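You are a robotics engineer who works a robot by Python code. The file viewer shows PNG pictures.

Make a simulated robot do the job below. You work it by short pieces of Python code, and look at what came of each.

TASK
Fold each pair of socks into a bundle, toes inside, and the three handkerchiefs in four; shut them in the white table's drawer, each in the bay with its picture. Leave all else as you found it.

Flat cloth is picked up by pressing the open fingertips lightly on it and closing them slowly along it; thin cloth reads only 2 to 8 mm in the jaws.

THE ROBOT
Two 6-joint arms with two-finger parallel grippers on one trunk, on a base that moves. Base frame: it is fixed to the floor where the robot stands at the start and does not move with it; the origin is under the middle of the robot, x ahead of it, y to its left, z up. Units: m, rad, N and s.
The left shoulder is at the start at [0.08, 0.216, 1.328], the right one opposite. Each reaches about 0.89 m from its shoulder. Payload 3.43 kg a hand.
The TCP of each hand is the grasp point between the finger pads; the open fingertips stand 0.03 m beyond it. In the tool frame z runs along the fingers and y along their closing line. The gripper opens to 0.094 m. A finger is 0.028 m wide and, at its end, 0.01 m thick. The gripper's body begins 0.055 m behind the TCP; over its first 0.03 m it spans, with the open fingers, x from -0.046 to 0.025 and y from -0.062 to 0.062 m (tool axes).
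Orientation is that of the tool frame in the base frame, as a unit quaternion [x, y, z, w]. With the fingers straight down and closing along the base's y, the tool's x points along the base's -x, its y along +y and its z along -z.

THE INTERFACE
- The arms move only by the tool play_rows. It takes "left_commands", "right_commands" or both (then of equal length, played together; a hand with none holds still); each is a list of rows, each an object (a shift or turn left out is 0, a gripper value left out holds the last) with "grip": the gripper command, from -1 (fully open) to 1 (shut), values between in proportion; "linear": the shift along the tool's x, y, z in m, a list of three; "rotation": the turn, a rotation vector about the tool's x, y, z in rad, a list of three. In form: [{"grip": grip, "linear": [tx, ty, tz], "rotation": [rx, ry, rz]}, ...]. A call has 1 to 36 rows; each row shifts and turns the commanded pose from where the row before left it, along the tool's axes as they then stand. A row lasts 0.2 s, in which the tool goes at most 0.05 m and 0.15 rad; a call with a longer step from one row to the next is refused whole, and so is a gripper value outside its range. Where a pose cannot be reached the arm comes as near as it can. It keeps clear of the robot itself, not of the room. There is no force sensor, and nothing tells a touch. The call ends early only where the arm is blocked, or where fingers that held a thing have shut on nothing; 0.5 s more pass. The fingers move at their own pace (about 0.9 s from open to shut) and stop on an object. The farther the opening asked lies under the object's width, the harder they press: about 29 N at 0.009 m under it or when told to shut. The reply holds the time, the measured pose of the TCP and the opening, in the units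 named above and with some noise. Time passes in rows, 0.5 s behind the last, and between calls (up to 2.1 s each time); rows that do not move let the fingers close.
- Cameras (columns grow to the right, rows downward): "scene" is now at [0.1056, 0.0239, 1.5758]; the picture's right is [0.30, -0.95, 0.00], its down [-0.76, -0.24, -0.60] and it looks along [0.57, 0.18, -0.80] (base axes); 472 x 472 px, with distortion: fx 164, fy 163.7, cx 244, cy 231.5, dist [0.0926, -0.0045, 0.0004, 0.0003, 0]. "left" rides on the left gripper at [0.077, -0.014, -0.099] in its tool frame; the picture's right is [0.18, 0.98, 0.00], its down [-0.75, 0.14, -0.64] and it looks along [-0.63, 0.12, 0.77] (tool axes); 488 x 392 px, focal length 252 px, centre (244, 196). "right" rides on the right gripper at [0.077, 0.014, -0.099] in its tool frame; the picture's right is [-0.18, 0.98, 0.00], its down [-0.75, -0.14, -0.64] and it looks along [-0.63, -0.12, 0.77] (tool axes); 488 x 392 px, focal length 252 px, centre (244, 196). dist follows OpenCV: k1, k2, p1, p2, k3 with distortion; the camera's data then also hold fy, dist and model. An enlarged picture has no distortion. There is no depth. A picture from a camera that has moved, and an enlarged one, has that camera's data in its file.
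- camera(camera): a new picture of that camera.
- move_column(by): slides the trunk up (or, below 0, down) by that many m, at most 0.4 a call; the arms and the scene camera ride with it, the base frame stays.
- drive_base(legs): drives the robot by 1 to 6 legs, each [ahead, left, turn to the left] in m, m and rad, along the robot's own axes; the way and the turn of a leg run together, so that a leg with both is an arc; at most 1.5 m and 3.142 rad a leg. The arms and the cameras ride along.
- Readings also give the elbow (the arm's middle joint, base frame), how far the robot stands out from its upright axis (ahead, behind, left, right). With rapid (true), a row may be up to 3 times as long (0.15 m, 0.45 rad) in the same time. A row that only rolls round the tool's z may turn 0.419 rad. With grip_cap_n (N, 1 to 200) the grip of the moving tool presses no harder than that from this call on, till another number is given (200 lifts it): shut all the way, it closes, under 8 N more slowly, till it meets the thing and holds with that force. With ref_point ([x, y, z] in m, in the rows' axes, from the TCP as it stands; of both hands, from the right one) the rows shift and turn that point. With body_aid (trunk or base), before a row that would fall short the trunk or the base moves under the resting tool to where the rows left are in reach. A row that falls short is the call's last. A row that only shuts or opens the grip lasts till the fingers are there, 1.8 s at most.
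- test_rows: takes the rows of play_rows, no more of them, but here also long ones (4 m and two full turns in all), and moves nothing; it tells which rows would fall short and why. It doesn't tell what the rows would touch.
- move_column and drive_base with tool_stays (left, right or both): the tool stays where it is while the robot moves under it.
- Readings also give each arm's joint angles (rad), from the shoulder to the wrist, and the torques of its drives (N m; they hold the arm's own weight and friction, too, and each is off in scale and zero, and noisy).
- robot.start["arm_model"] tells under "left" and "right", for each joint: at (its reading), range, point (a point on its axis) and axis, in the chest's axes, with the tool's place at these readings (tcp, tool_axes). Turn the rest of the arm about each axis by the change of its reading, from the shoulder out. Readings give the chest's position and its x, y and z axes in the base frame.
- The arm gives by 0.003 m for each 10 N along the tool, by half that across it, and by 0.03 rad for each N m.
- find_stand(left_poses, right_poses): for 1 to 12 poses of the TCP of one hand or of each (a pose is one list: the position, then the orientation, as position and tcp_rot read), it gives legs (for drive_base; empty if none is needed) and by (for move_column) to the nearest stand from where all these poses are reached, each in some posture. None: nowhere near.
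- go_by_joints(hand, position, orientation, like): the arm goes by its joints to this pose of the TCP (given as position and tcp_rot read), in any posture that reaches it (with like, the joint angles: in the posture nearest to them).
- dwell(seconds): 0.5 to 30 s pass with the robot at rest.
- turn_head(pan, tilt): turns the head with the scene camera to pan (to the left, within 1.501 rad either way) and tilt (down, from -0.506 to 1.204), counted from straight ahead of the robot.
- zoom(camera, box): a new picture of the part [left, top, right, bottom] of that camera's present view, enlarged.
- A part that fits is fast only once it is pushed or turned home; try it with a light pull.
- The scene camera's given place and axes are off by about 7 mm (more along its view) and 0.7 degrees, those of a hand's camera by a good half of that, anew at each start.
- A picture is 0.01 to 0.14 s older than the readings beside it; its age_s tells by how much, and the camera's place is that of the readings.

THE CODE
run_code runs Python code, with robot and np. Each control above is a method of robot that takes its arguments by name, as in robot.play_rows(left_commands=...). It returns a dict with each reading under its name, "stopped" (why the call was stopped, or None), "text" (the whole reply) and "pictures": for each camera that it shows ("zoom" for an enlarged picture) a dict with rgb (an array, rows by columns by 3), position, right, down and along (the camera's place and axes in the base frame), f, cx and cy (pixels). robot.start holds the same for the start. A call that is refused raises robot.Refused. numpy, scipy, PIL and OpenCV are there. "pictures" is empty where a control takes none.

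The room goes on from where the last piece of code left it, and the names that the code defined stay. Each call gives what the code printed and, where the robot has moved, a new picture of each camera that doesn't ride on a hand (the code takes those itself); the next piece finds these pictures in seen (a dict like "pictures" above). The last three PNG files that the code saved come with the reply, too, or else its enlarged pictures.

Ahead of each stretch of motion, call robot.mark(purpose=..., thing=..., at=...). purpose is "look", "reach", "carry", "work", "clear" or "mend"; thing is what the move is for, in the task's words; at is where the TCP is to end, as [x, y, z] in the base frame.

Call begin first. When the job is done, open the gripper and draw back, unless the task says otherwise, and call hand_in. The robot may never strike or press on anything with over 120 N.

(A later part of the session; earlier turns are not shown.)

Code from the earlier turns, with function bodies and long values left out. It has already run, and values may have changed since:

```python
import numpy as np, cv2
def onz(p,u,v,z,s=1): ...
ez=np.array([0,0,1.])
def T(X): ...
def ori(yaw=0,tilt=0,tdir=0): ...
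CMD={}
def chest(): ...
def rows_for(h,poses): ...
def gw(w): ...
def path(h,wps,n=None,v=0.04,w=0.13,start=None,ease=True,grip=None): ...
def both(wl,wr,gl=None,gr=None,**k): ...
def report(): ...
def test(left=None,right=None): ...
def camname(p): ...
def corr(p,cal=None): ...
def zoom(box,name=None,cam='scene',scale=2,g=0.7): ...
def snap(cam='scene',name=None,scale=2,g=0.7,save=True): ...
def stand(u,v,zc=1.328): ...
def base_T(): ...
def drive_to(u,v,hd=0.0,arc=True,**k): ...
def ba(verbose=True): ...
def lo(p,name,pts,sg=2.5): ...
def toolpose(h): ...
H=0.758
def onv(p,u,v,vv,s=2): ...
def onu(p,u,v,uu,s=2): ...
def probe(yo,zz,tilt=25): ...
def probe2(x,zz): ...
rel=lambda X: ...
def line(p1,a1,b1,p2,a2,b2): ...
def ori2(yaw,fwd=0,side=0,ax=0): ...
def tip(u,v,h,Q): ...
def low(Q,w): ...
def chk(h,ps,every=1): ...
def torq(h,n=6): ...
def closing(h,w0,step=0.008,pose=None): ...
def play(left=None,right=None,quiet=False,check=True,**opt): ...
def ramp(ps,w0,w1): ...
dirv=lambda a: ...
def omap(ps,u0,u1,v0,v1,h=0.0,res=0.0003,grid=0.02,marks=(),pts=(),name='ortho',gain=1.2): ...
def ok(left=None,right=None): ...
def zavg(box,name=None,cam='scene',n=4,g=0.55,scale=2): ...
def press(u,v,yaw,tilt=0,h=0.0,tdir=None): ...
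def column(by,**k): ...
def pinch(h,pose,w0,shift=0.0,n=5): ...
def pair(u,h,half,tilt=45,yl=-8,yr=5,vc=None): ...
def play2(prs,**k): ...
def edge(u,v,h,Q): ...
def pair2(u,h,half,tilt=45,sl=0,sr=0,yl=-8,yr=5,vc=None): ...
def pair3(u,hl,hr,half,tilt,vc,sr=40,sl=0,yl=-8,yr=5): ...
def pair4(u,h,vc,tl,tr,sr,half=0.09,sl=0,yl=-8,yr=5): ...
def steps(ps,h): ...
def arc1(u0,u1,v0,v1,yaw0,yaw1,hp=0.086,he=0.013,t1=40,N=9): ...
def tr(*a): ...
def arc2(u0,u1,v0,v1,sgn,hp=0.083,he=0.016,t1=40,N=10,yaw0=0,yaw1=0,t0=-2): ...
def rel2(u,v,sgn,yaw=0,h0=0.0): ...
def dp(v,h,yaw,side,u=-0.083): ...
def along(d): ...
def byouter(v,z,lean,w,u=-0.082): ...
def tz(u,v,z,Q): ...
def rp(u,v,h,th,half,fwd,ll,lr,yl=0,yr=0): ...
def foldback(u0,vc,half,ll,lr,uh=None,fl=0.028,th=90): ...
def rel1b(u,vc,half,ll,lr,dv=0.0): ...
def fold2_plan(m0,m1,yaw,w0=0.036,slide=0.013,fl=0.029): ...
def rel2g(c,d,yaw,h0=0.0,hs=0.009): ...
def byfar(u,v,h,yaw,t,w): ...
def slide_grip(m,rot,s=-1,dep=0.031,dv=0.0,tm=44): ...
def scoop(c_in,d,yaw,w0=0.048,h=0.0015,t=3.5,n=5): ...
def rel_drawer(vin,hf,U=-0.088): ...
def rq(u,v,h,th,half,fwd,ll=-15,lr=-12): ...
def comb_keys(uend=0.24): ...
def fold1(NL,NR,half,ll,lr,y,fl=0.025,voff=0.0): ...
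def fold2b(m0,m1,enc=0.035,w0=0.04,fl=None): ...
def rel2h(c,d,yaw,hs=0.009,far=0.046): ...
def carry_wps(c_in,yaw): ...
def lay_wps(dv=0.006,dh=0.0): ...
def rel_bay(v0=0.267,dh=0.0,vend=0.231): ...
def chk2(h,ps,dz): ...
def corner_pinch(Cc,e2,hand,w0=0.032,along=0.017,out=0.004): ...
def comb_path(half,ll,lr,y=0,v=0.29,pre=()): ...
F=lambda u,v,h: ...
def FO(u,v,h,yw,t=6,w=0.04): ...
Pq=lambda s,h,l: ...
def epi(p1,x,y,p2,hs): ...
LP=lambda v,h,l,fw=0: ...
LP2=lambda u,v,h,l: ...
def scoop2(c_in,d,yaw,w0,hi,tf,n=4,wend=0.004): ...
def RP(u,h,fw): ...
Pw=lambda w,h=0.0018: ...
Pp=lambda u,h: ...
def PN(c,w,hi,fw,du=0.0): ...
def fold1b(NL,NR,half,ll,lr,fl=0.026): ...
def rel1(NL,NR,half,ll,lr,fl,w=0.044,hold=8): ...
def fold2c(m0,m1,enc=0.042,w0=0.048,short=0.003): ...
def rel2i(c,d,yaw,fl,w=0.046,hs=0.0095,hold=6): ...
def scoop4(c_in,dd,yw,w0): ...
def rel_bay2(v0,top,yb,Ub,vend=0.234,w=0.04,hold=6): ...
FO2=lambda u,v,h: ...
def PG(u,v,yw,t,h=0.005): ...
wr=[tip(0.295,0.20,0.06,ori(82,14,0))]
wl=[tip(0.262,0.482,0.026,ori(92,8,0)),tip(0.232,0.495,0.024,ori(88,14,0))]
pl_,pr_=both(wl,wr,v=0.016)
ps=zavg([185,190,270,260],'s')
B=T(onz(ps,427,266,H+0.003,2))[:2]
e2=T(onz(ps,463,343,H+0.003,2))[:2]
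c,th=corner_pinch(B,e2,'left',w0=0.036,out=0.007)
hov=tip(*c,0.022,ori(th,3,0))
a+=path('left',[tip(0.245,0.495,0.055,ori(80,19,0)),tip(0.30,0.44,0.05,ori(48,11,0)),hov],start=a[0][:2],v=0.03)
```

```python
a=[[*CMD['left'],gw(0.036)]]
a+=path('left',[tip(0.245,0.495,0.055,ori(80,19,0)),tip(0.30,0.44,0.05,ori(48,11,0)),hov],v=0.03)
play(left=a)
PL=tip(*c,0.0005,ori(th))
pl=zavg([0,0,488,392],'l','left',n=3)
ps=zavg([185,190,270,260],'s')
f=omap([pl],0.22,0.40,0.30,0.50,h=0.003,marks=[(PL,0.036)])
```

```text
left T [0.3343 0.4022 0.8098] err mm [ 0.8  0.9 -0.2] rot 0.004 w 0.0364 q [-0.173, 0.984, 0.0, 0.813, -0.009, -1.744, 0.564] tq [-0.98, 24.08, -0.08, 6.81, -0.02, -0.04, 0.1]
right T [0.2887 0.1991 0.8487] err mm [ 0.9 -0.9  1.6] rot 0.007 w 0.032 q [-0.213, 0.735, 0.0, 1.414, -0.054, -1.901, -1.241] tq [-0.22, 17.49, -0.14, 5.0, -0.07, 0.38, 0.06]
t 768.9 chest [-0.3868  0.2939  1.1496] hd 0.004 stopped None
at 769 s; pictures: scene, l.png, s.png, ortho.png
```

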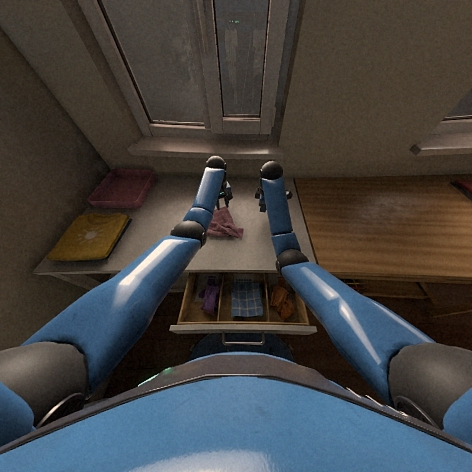

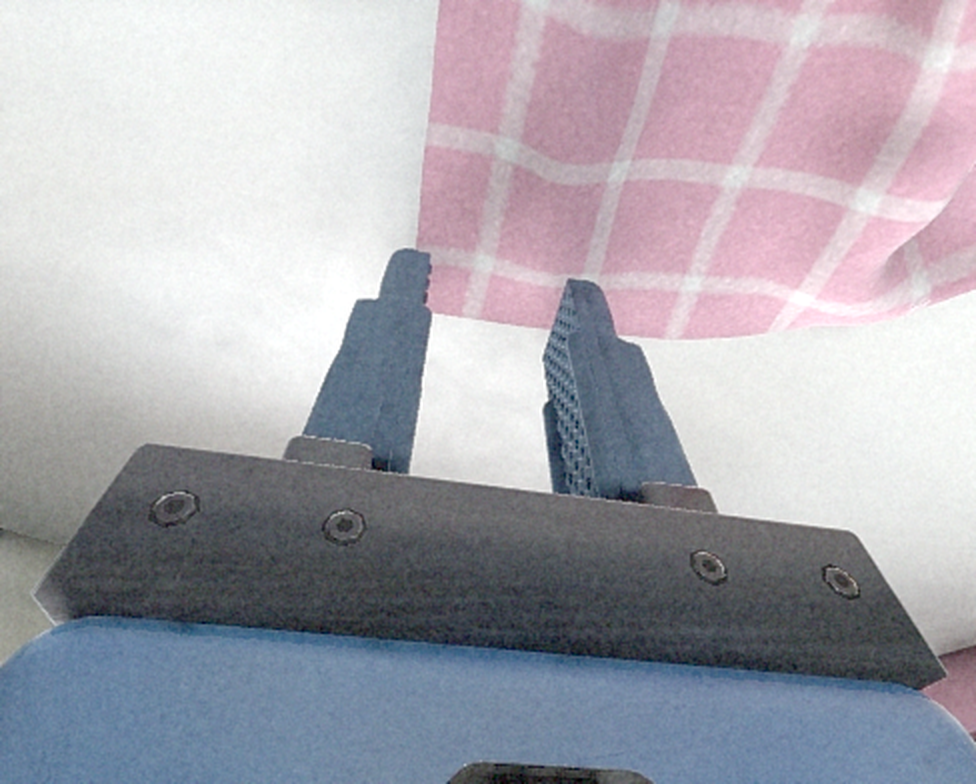

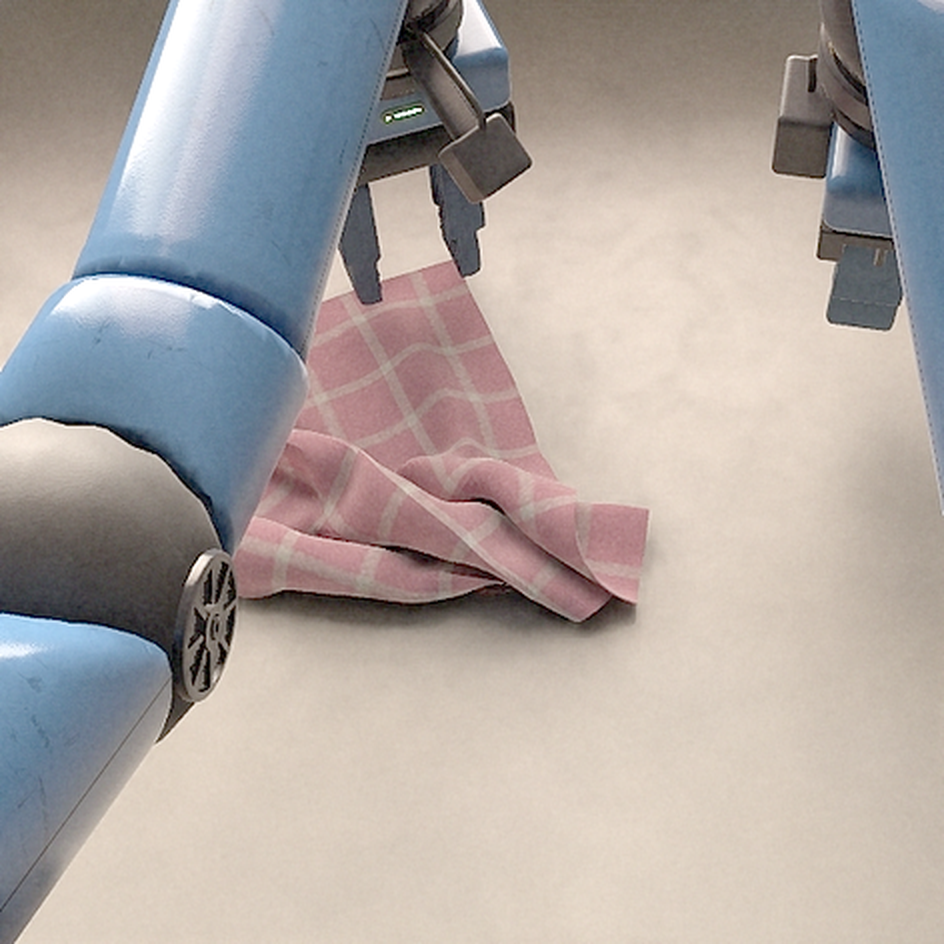

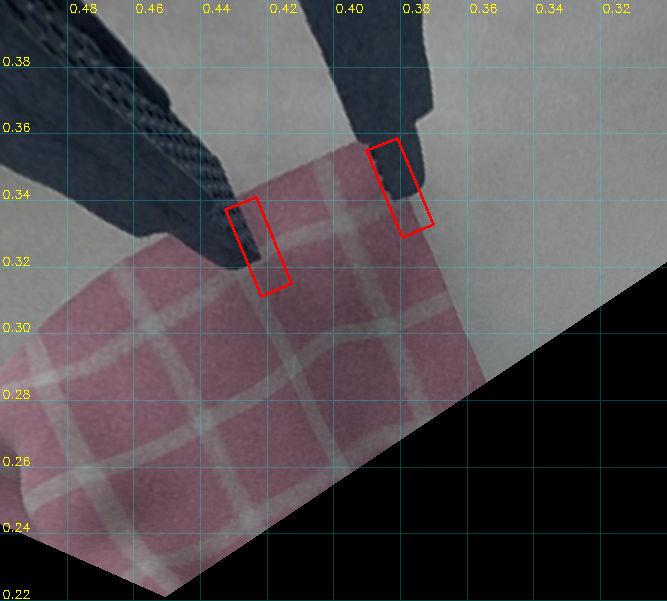

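```python
print(tr((pl,483,268),(ps,427,301)),tr((pl,509,152),(ps,453,352)),tr((pl,621,171),(ps,384,367)),tr((pl,427,133),(ps,495,342)))
for h in (0.002,0.006):
    print([T(onz(pl,x,y,H+h,2))[:2].round(4) for x,y in [(440,0),(427,133),(417,248),(432,313),(470,318),(548,328)]],[T(onz(ps,x,y,H+h,2))[:2].round(4) for x,y in [(453,261),(466,280),(495,342)]])
```

```text
(array([0.336, 0.398, 0.758]), 0.0012) (array([0.303, 0.384, 0.758]), 0.0019) (array([0.289, 0.412, 0.762]), 0.0002) (array([0.313, 0.364, 0.754]), 0.001)
[array([0.2853, 0.3543]), array([0.311 , 0.3651]), array([0.3409, 0.3782]), array([0.3588, 0.3934]), array([0.3532, 0.4049]), array([0.3415, 0.4289])] [array([0.3595, 0.3858]), array([0.3469, 0.3787]), array([0.3073, 0.3626])]
[array([0.2848, 0.3545]), array([0.3097, 0.365 ]), array([0.3388, 0.3777]), array([0.3562, 0.3925]), array([0.3508, 0.4037]), array([0.3394, 0.4269])] [array([0.3555, 0.3852]), array([0.343 , 0.3781]), array([0.3036, 0.3621])]
at 769 s; pictures: none, as the robot has not moved
```

```python
B=np.array([0.3618,0.3871]); c,th=corner_pinch(B,np.array([0.2853,0.3543]),'left',w0=0.036,out=0.0055); print(c,th)
Q=ori(th,1.5,th); PL=tip(*c,0.0005,Q)
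robot.mark(purpose='reach',thing='pink handkerchief',at=list(PL[0]))
a=[[*tip(*(c*0.8+0.2*T(hov[0])[:2]),0.013,Q),None],[*tip(*c,0.005,Q),None],[*PL,None]]+pinch('left',PL,0.036,0,4)
print(ok(a))
play(left=a)
pl=zavg([0,0,488,392],'l','left',n=3)
ps=zavg([185,190,270,260],'s')
```

```text
[0.3412 0.3919] 23.20762912841988
(True, 'every row is in reach')
left T [0.3416 0.3916 0.7913] err mm [1.1 0.  2.8] rot 0.011 w 0.002 q [-0.19, 1.068, 0.0, 0.585, -0.023, -1.625, 0.595] tq [-0.95, 21.93, -0.08, 5.51, -0.02, -0.09, 0.06]
right T [0.2884 0.1989 0.8489] err mm [ 0.7 -1.1  1.8] rot 0.009 w 0.032 q [-0.213, 0.735, 0.0, 1.414, -0.054, -1.901, -1.241] tq [-0.26, 17.36, -0.18, 5.24, -0.11, 0.46, 0.04]
t 776.5 chest [-0.3872  0.2937  1.1496] hd 0.004 stopped None
at 777 s; pictures: scene, l.png, s.png
```

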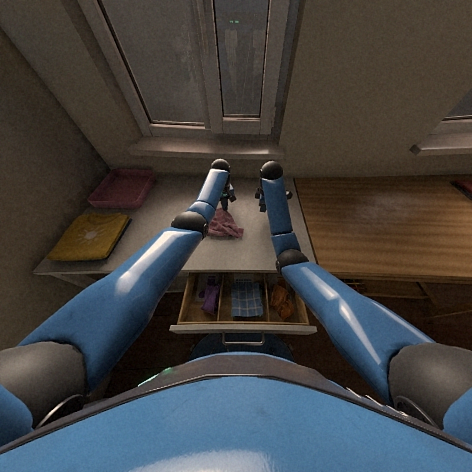

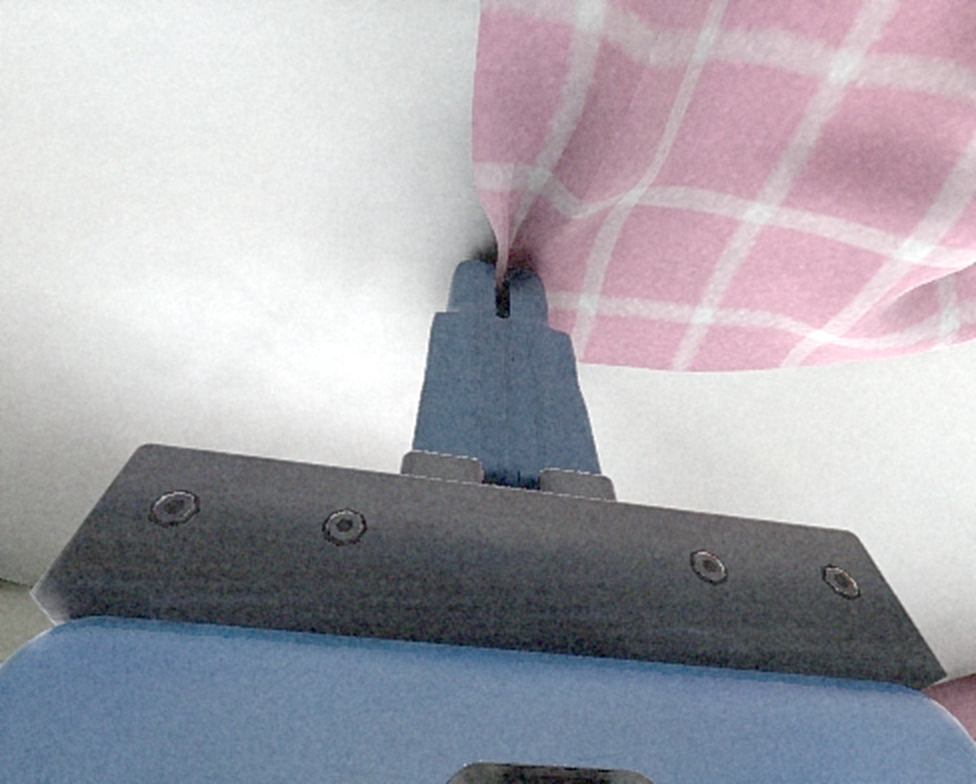

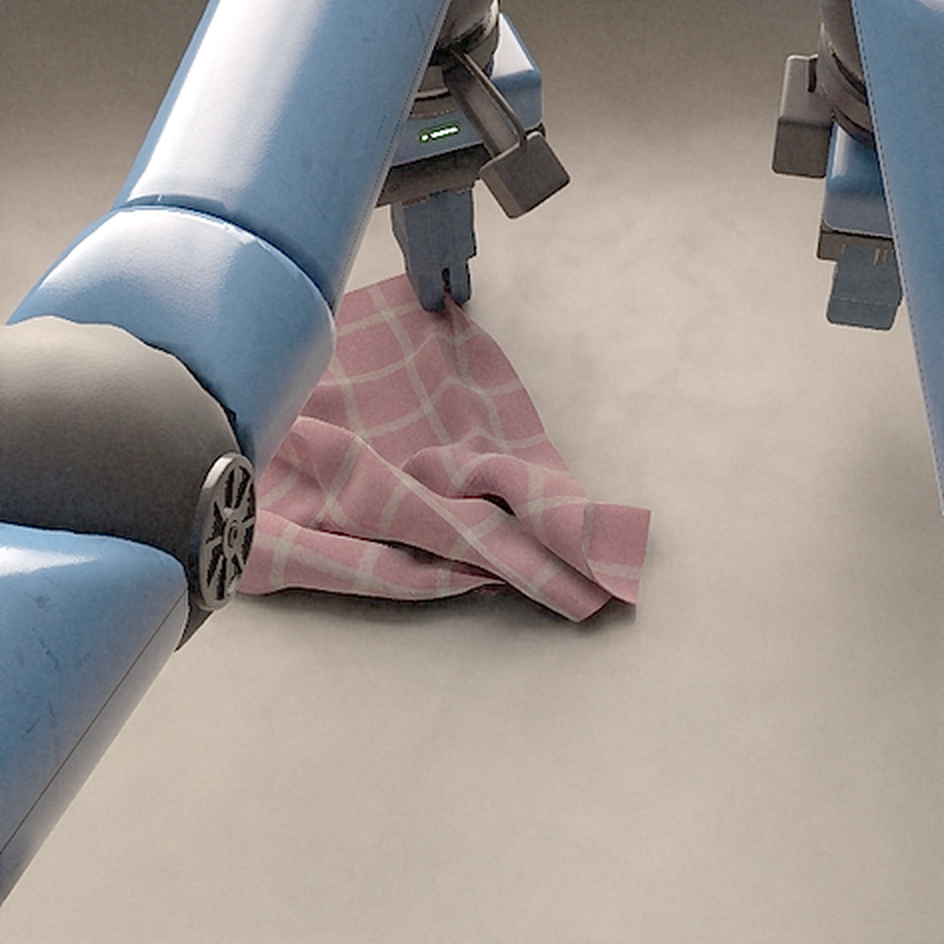

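```python
wl=[tip(0.342,0.41,0.022,ori(30,1.5,20)),tip(0.342,0.46,0.036,ori(48,1,0)),tip(0.338,0.508,0.032,ori(60,1,0))]
wr=[tip(0.245,0.235,0.055,ori(66,15,10))]
robot.mark(purpose='work',thing='pink handkerchief',at=list(wl[-1][0]))
pl_,pr_=both(wl,wr,v=0.018)
print(ok(pl_,pr_))
play(pl_,pr_)
pl=zavg([0,0,488,392],'l','left',n=3)
ps=zavg([185,190,270,260],'s')
f=omap([ps],0.10,0.40,0.24,0.56,h=0.002,res=0.0004)
```

```text
(True, 'every row is in reach')
left T [0.3381 0.5088 0.8199] err mm [ 0.6  0.8 -0.1] rot 0.003 w 0.002 q [-0.005, 1.0, 0.0, 0.813, 0.0, -1.794, 1.052] tq [-0.57, 24.41, -0.1, 6.35, -0.08, 0.07, 0.11]
right T [0.2388 0.2326 0.8435] err mm [ 1.5 -1.   1.5] rot 0.007 w 0.032 q [-0.284, 0.616, 0.0, 1.618, -0.038, -1.969, -0.883] tq [0.01, 15.91, -0.35, 4.67, 0.0, 0.34, -0.02]
t 778.8 chest [-0.3867  0.2937  1.1496] hd 0.004 stopped None
at 779 s; pictures: scene, l.png, s.png, ortho.png
```

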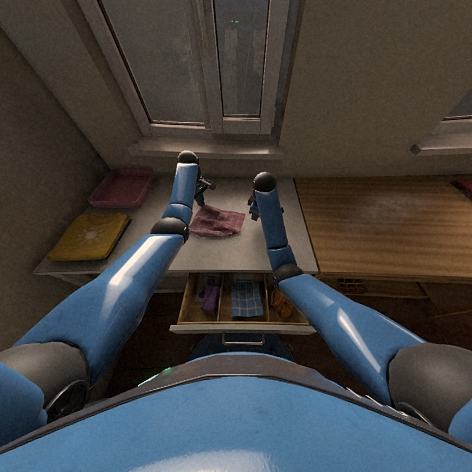

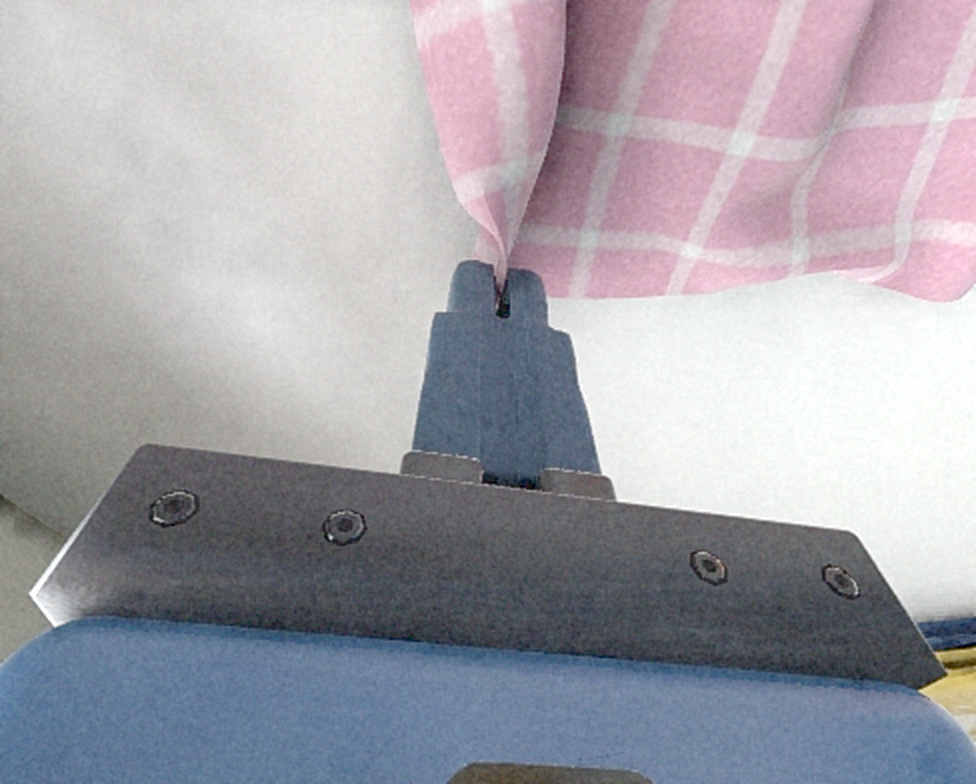

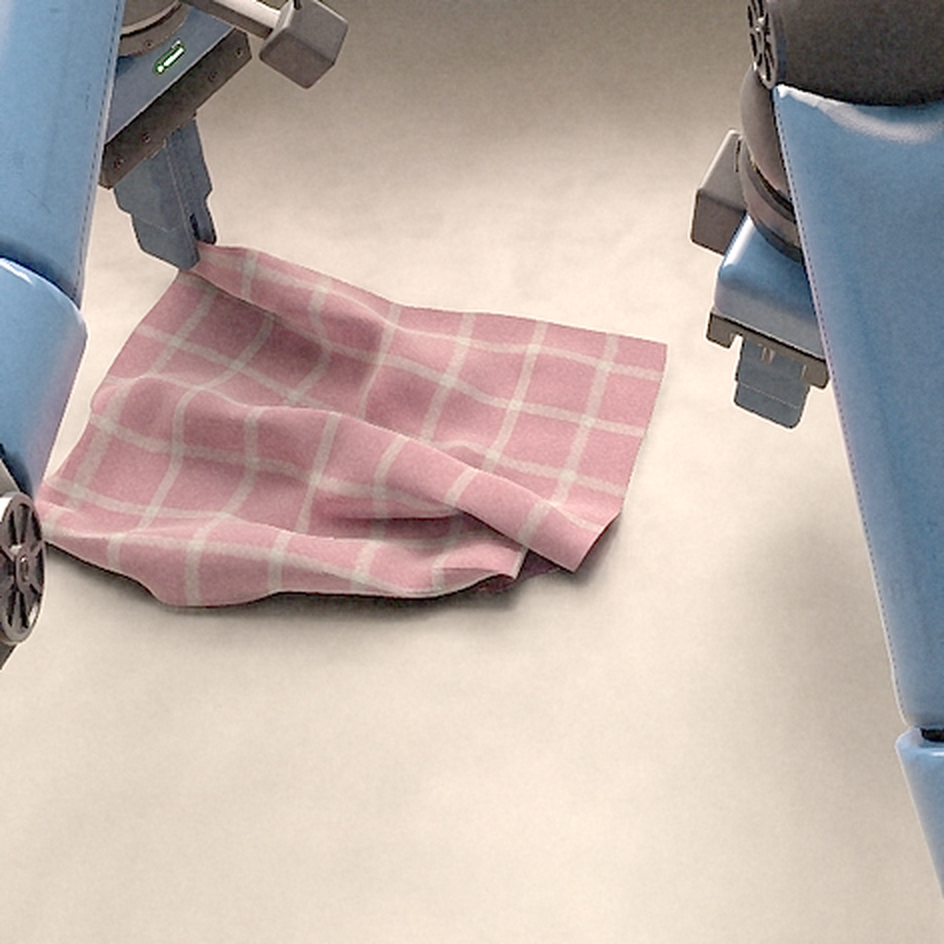

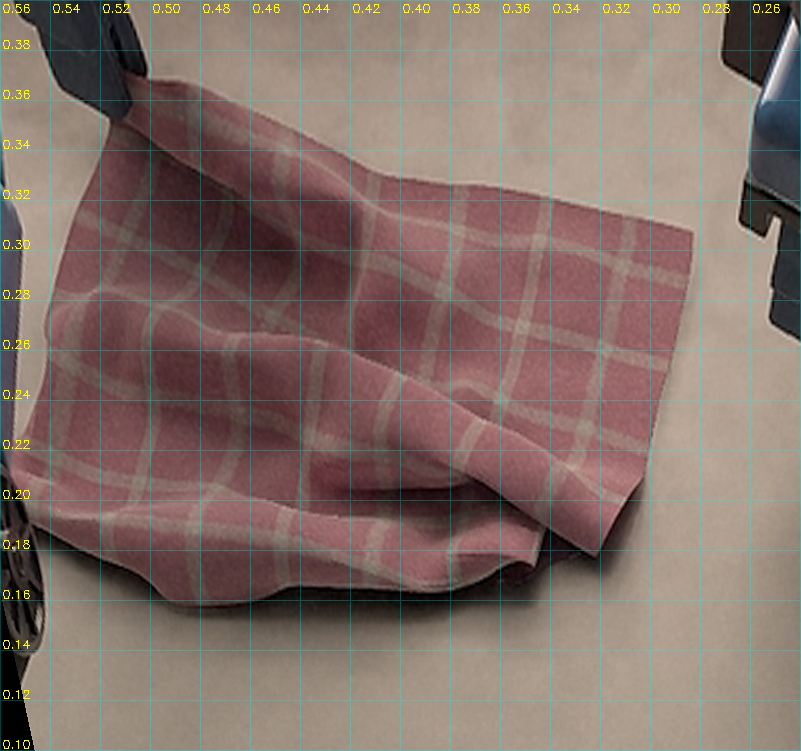

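```python
A_=T(onz(ps,667,345,H+0.001,2))[:2]; e2=T(onz(ps,541,321,H+0.001,2))[:2]
cR,thR=corner_pinch(A_,e2,'right',w0=0.036,out=0.0055); print(A_,e2,cR,thR)
PR=tip(*cR,0.0005,ori(thR))
robot.mark(purpose='reach',thing='pink handkerchief',at=list(PR[0]))
a=path('right',[tip(0.283,0.285,0.036,ori(73,6,10)),tip(*cR,0.014,ori(thR,1,0))],v=0.03,grip=gw(0.036))
print(ok(None,a),ok(None,[[*PR,None]]))
play(right=a)
pr=zavg([0,0,488,392],'r','right',n=3)
f=omap([pr],0.24,0.36,0.24,0.36,h=0.001,res=0.0002,marks=[(PR,0.036)])
```

```text
[0.3076 0.2827] [0.3219 0.3418] [0.2994 0.3022] 76.3734978891904
(True, 'every row is in reach') (True, 'every row is in reach')
left T [0.3378 0.5085 0.8202] err mm [0.3 0.5 0.2] rot 0.003 w 0.002 q [-0.005, 0.998, 0.0, 0.817, 0.0, -1.796, 1.052] tq [-0.77, 24.71, -0.09, 6.59, -0.07, 0.01, 0.09]
right T [0.3002 0.3016 0.8033] err mm [ 1.3 -0.5  1.3] rot 0.005 w 0.036 q [-0.351, 0.995, 0.0, 0.771, -0.01, -1.751, -0.976] tq [0.17, 19.78, -0.29, 5.44, -0.08, 0.06, 0.07]
t 780.5 chest [-0.3869  0.2936  1.1496] hd 0.004 stopped None
at 780 s; pictures: scene, r.png, ortho.png
```

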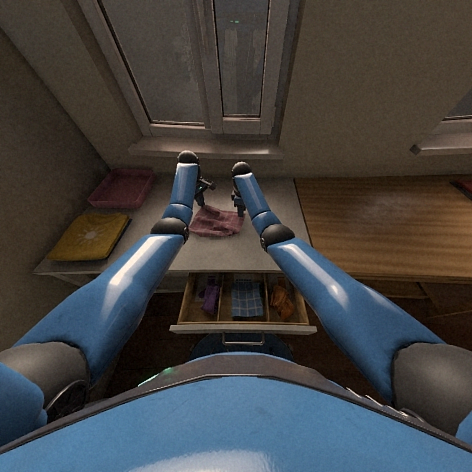

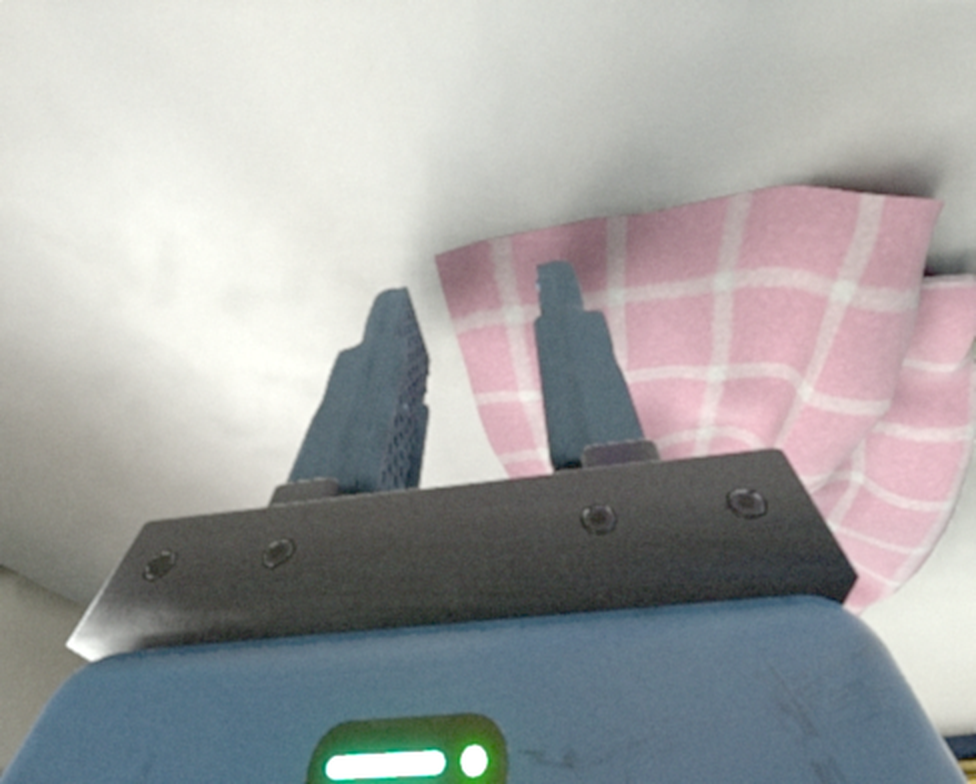

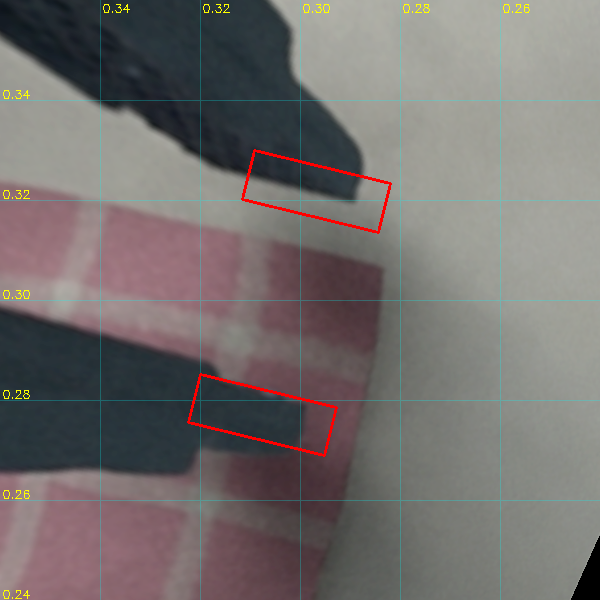

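```python
cR=cR+np.array([-0.002,0.0005]); PR=tip(*cR,0.0003,ori(thR))
play(right=[[*tip(*cR,0.005,ori(thR)),None],[*PR,None]]+pinch('right',PR,0.036,0,4))
pr=zavg([0,0,488,392],'r','right',n=3)
ps=zavg([185,190,270,260],'s')
```

```text
left T [0.3376 0.5086 0.8204] err mm [0.1 0.6 0.4] rot 0.003 w 0.002 q [-0.005, 0.998, 0.0, 0.817, 0.0, -1.796, 1.052] tq [-0.72, 24.36, -0.04, 6.57, -0.05, -0.01, 0.07]
right T [0.2986 0.3022 0.7911] err mm [ 1.2 -0.4  2.8] rot 0.008 w 0.002 q [-0.353, 0.997, 0.0, 0.73, -0.005, -1.721, -0.974] tq [-0.3, 18.18, -0.05, 4.23, -0.02, 0.12, 0.04]
t 788.3 chest [-0.3871  0.2938  1.1496] hd 0.004 stopped None
at 788 s; pictures: scene, r.png, s.png
```

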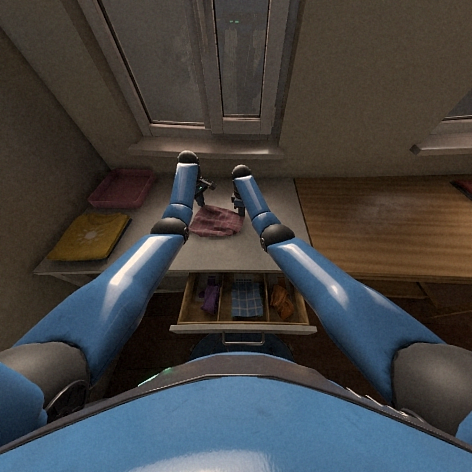

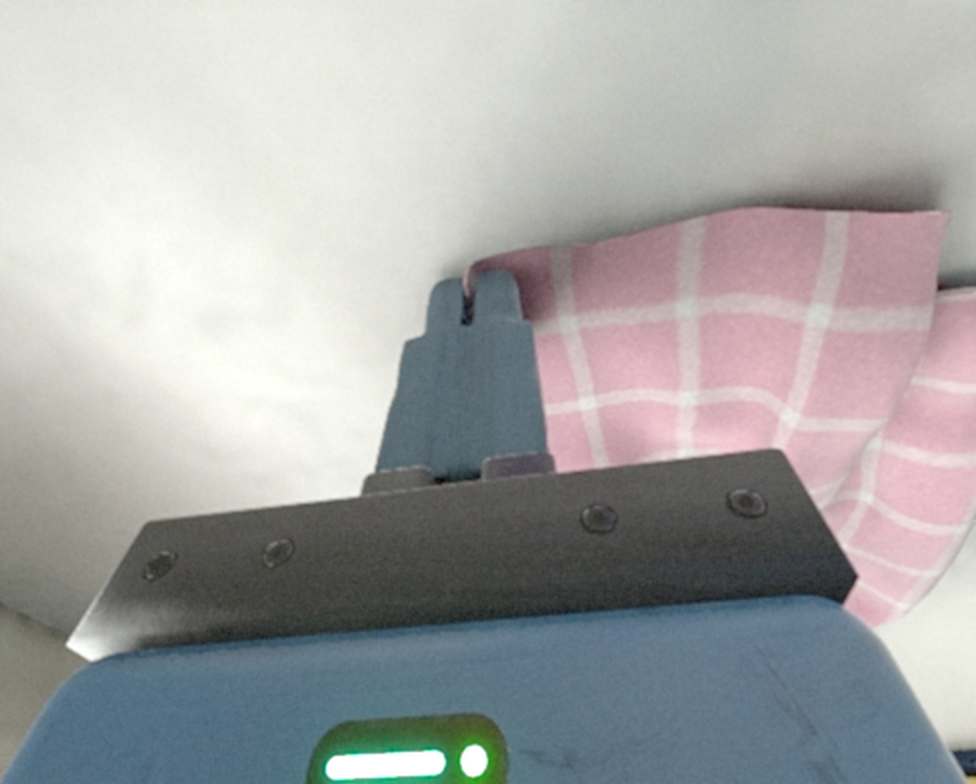

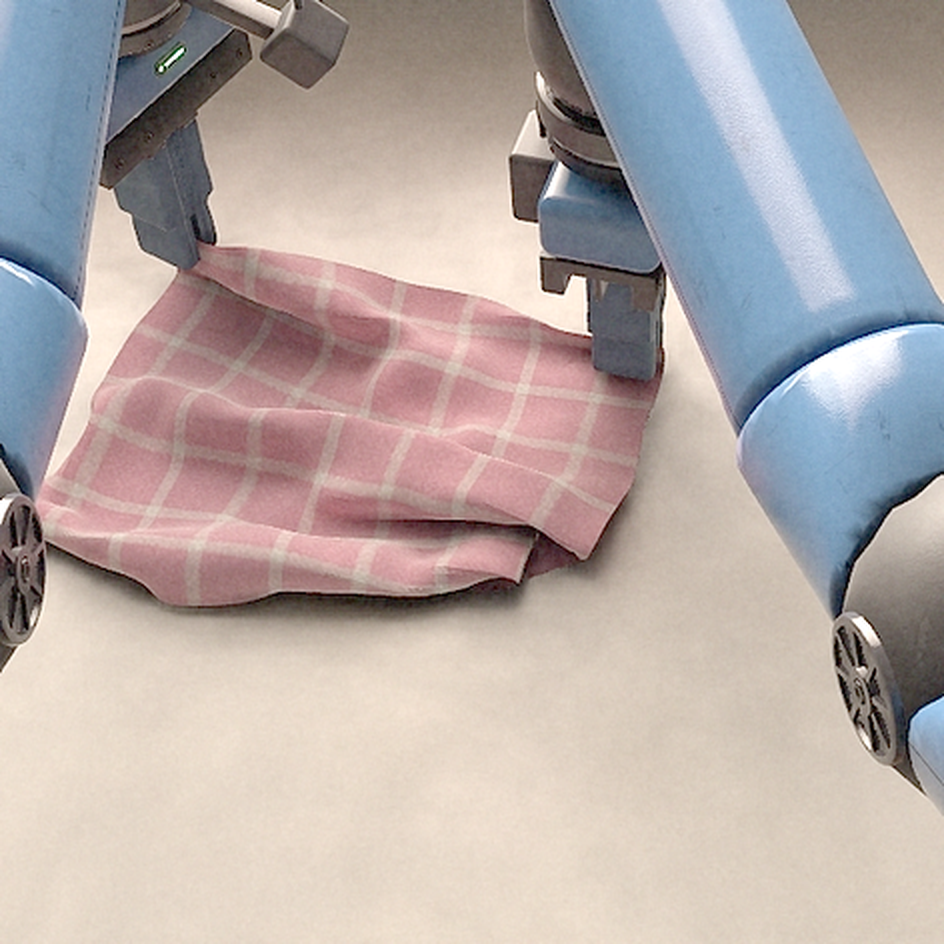

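```python
pr0=rp(0.30,0.385,0.025,90,0.1055,10,3,6)
robot.mark(purpose='work',thing='pink handkerchief',at=list((pr0[0][0]+pr0[1][0])/2+0.262*ez))
play2([pr0],v=0.02)
column(0.262)
ps=zavg([195,205,290,300],'s')
pl=zavg([0,0,488,392],'l','left',n=3)
pr=zavg([0,0,488,392],'r','right',n=3)
```

```text
left T [0.2948 0.4898 0.8134] err mm [0.  0.9 0.9] rot 0.007 w 0.002 q [-0.058, 0.728, 0.0, 1.316, -0.065, -1.873, 1.611] tq [-0.93, 21.49, -0.07, 6.11, -0.1, 0.15, 0.04]
right T [0.2962 0.2754 0.8139] err mm [ 1.4 -1.   1.5] rot 0.004 w 0.002 q [-0.297, 0.805, 0.0, 1.168, 0.047, -1.777, -1.264] tq [0.07, 18.75, -0.19, 5.07, -0.04, 0.28, 0.04]
t 789.9 chest [-0.3867  0.2938  1.1496] hd 0.004 stopped None
left T [0.2958 0.4896 1.0739] err mm [ 1.   0.7 -0.6] rot 0.004 w 0.002 q [-0.059, 0.731, 0.0, 1.316, -0.065, -1.876, 1.609] tq [-0.83, 21.73, -0.02, 6.68, -0.12, 0.1, 0.06]
right T [0.2962 0.2758 1.0743] err mm [ 1.4 -0.6 -0.1] rot 0.004 w 0.002 q [-0.298, 0.806, 0.0, 1.171, 0.047, -1.782, -1.262] tq [-0.15, 18.8, -0.18, 5.82, -0.01, 0.24, 0.03]
t 793.9 chest [-0.3863  0.2938  1.4082] hd 0.004 stopped None
at 795 s; pictures: scene, s.png, l.png, r.png
```

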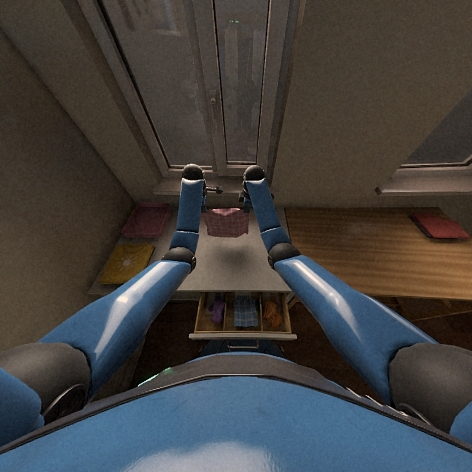

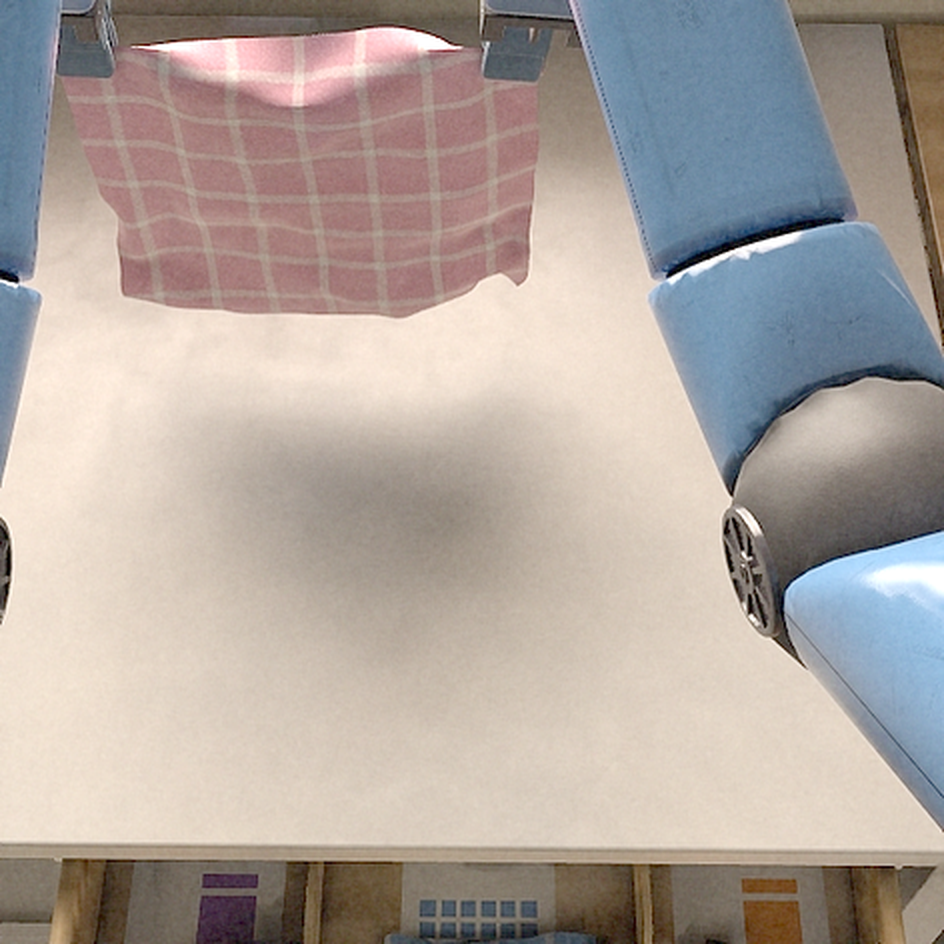

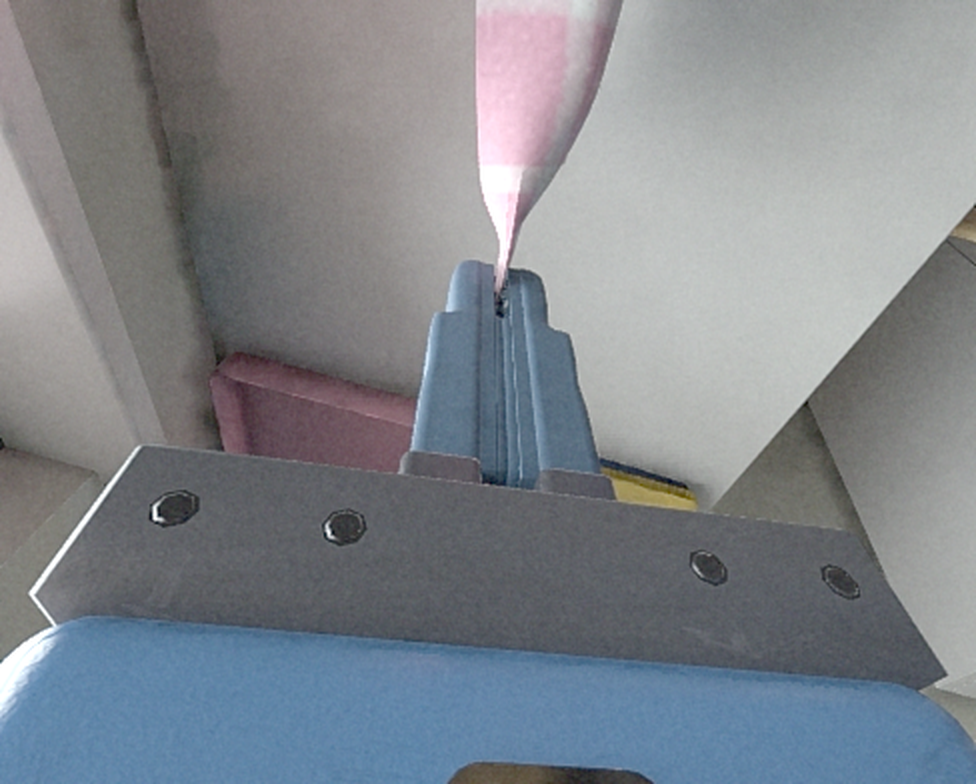

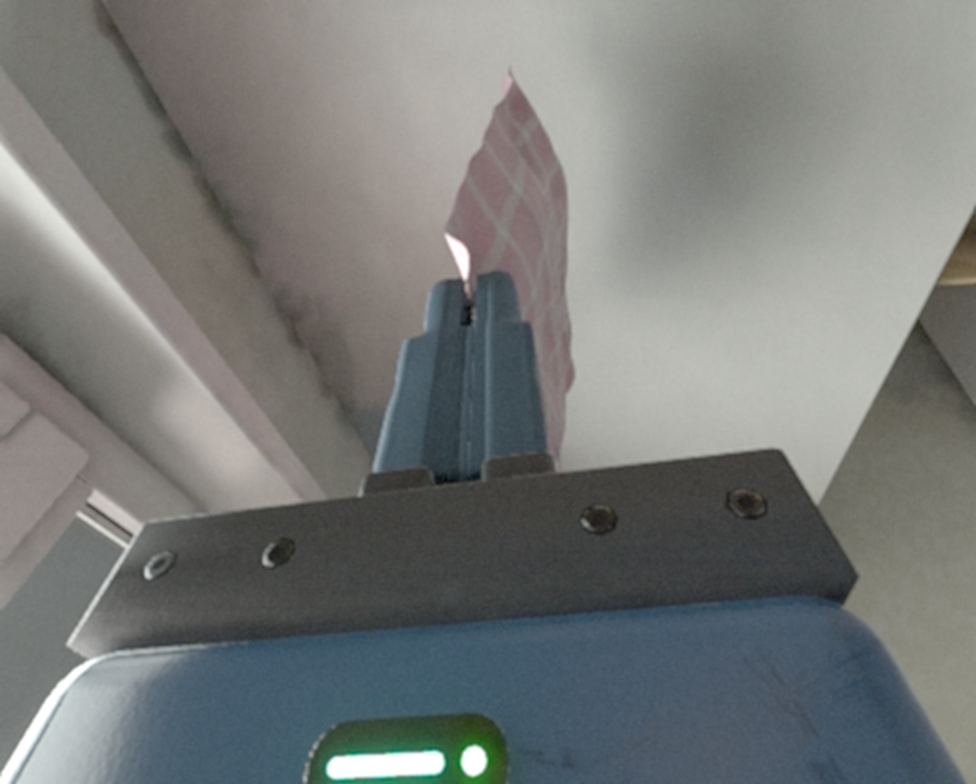

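```python
print(np.round(comb_keys(),3))
pl_,pr_=comb_path(0.107,2,4,pre=[rp(0.14,0.32,0.265,90,0.107,23,2,4)])
print(len(pl_),ok(pl_,pr_))
pz=zavg([203,205,253,245],'s')
```

```text
[[ 0.     0.247 31.   ]
 [-0.048  0.215 31.   ]
 [-0.045  0.188 28.   ]
 [ 0.     0.183 25.   ]
 [ 0.06   0.165 21.   ]
 [ 0.125  0.125 16.   ]
 [ 0.175  0.098 14.   ]
 [ 0.24   0.09  13.   ]]
26 (True, 'every row is in reach')
at 797 s; pictures: scene, s.png
```

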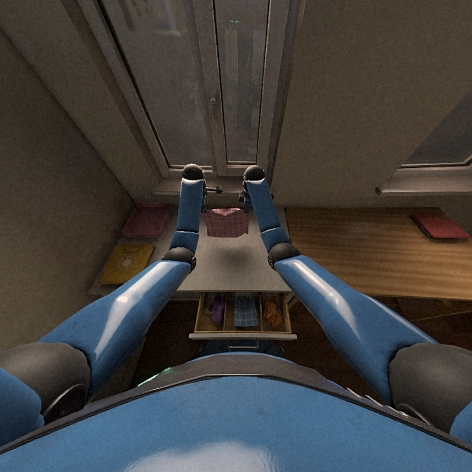

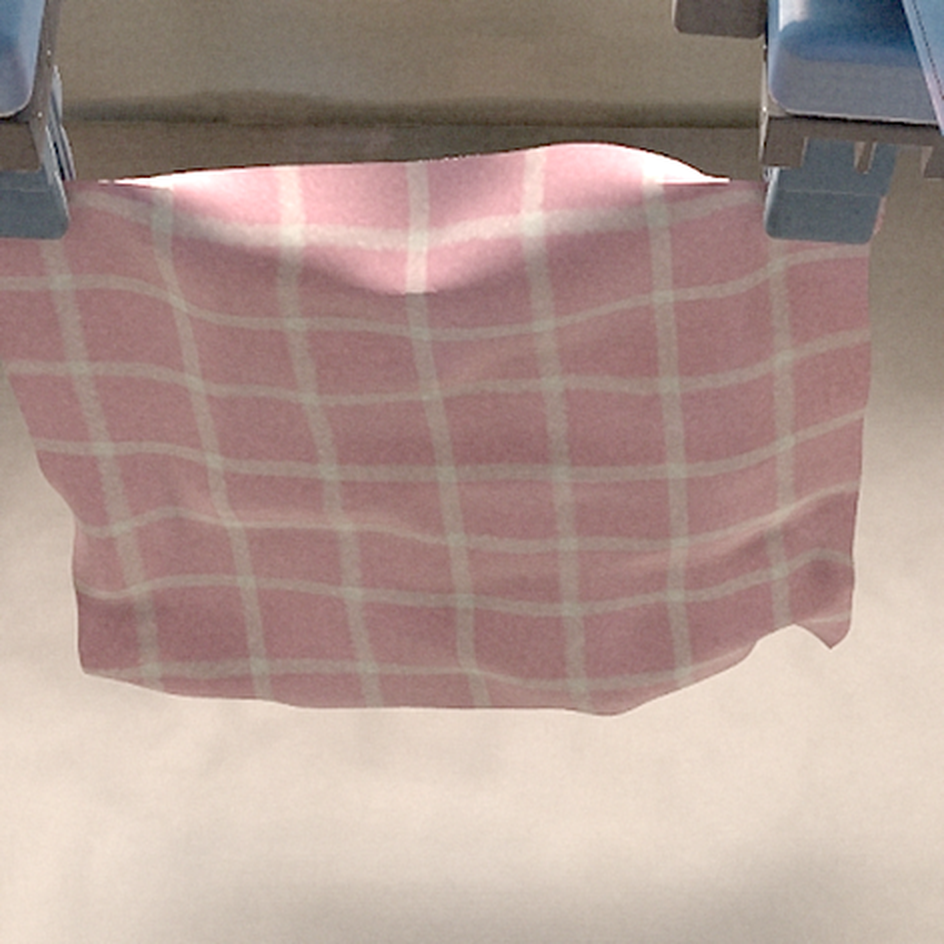

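```python
robot.mark(purpose='work',thing='pink handkerchief',at=list((pl_[-1][0]+pr_[-1][0])/2))
play(pl_,pr_)
ps=zavg([205,225,290,300],'s')
f=omap([ps],0.0,0.26,0.13,0.45,h=0.001,res=0.0004)
pr=zavg([0,0,488,392],'r','right',n=3)
```

```text
left T [0.234  0.3967 0.8776] err mm [0.8 0.8 0.4] rot 0.007 w 0.002 q [-0.244, 0.45, 0.0, 1.169, -0.094, -1.407, 1.824] tq [-1.05, 16.93, -0.1, 7.1, -0.19, 0.21, 0.08]
right T [0.2344 0.1797 0.8792] err mm [ 1.1 -1.2  2. ] rot 0.005 w 0.002 q [-0.169, 0.424, 0.0, 1.216, 0.033, -1.403, -1.408] tq [-0.34, 13.4, -0.31, 5.94, -0.02, 0.4, 0.08]
t 802.8 chest [-0.3877  0.2937  1.4083] hd 0.004 stopped None
at 803 s; pictures: scene, s.png, ortho.png, r.png
```

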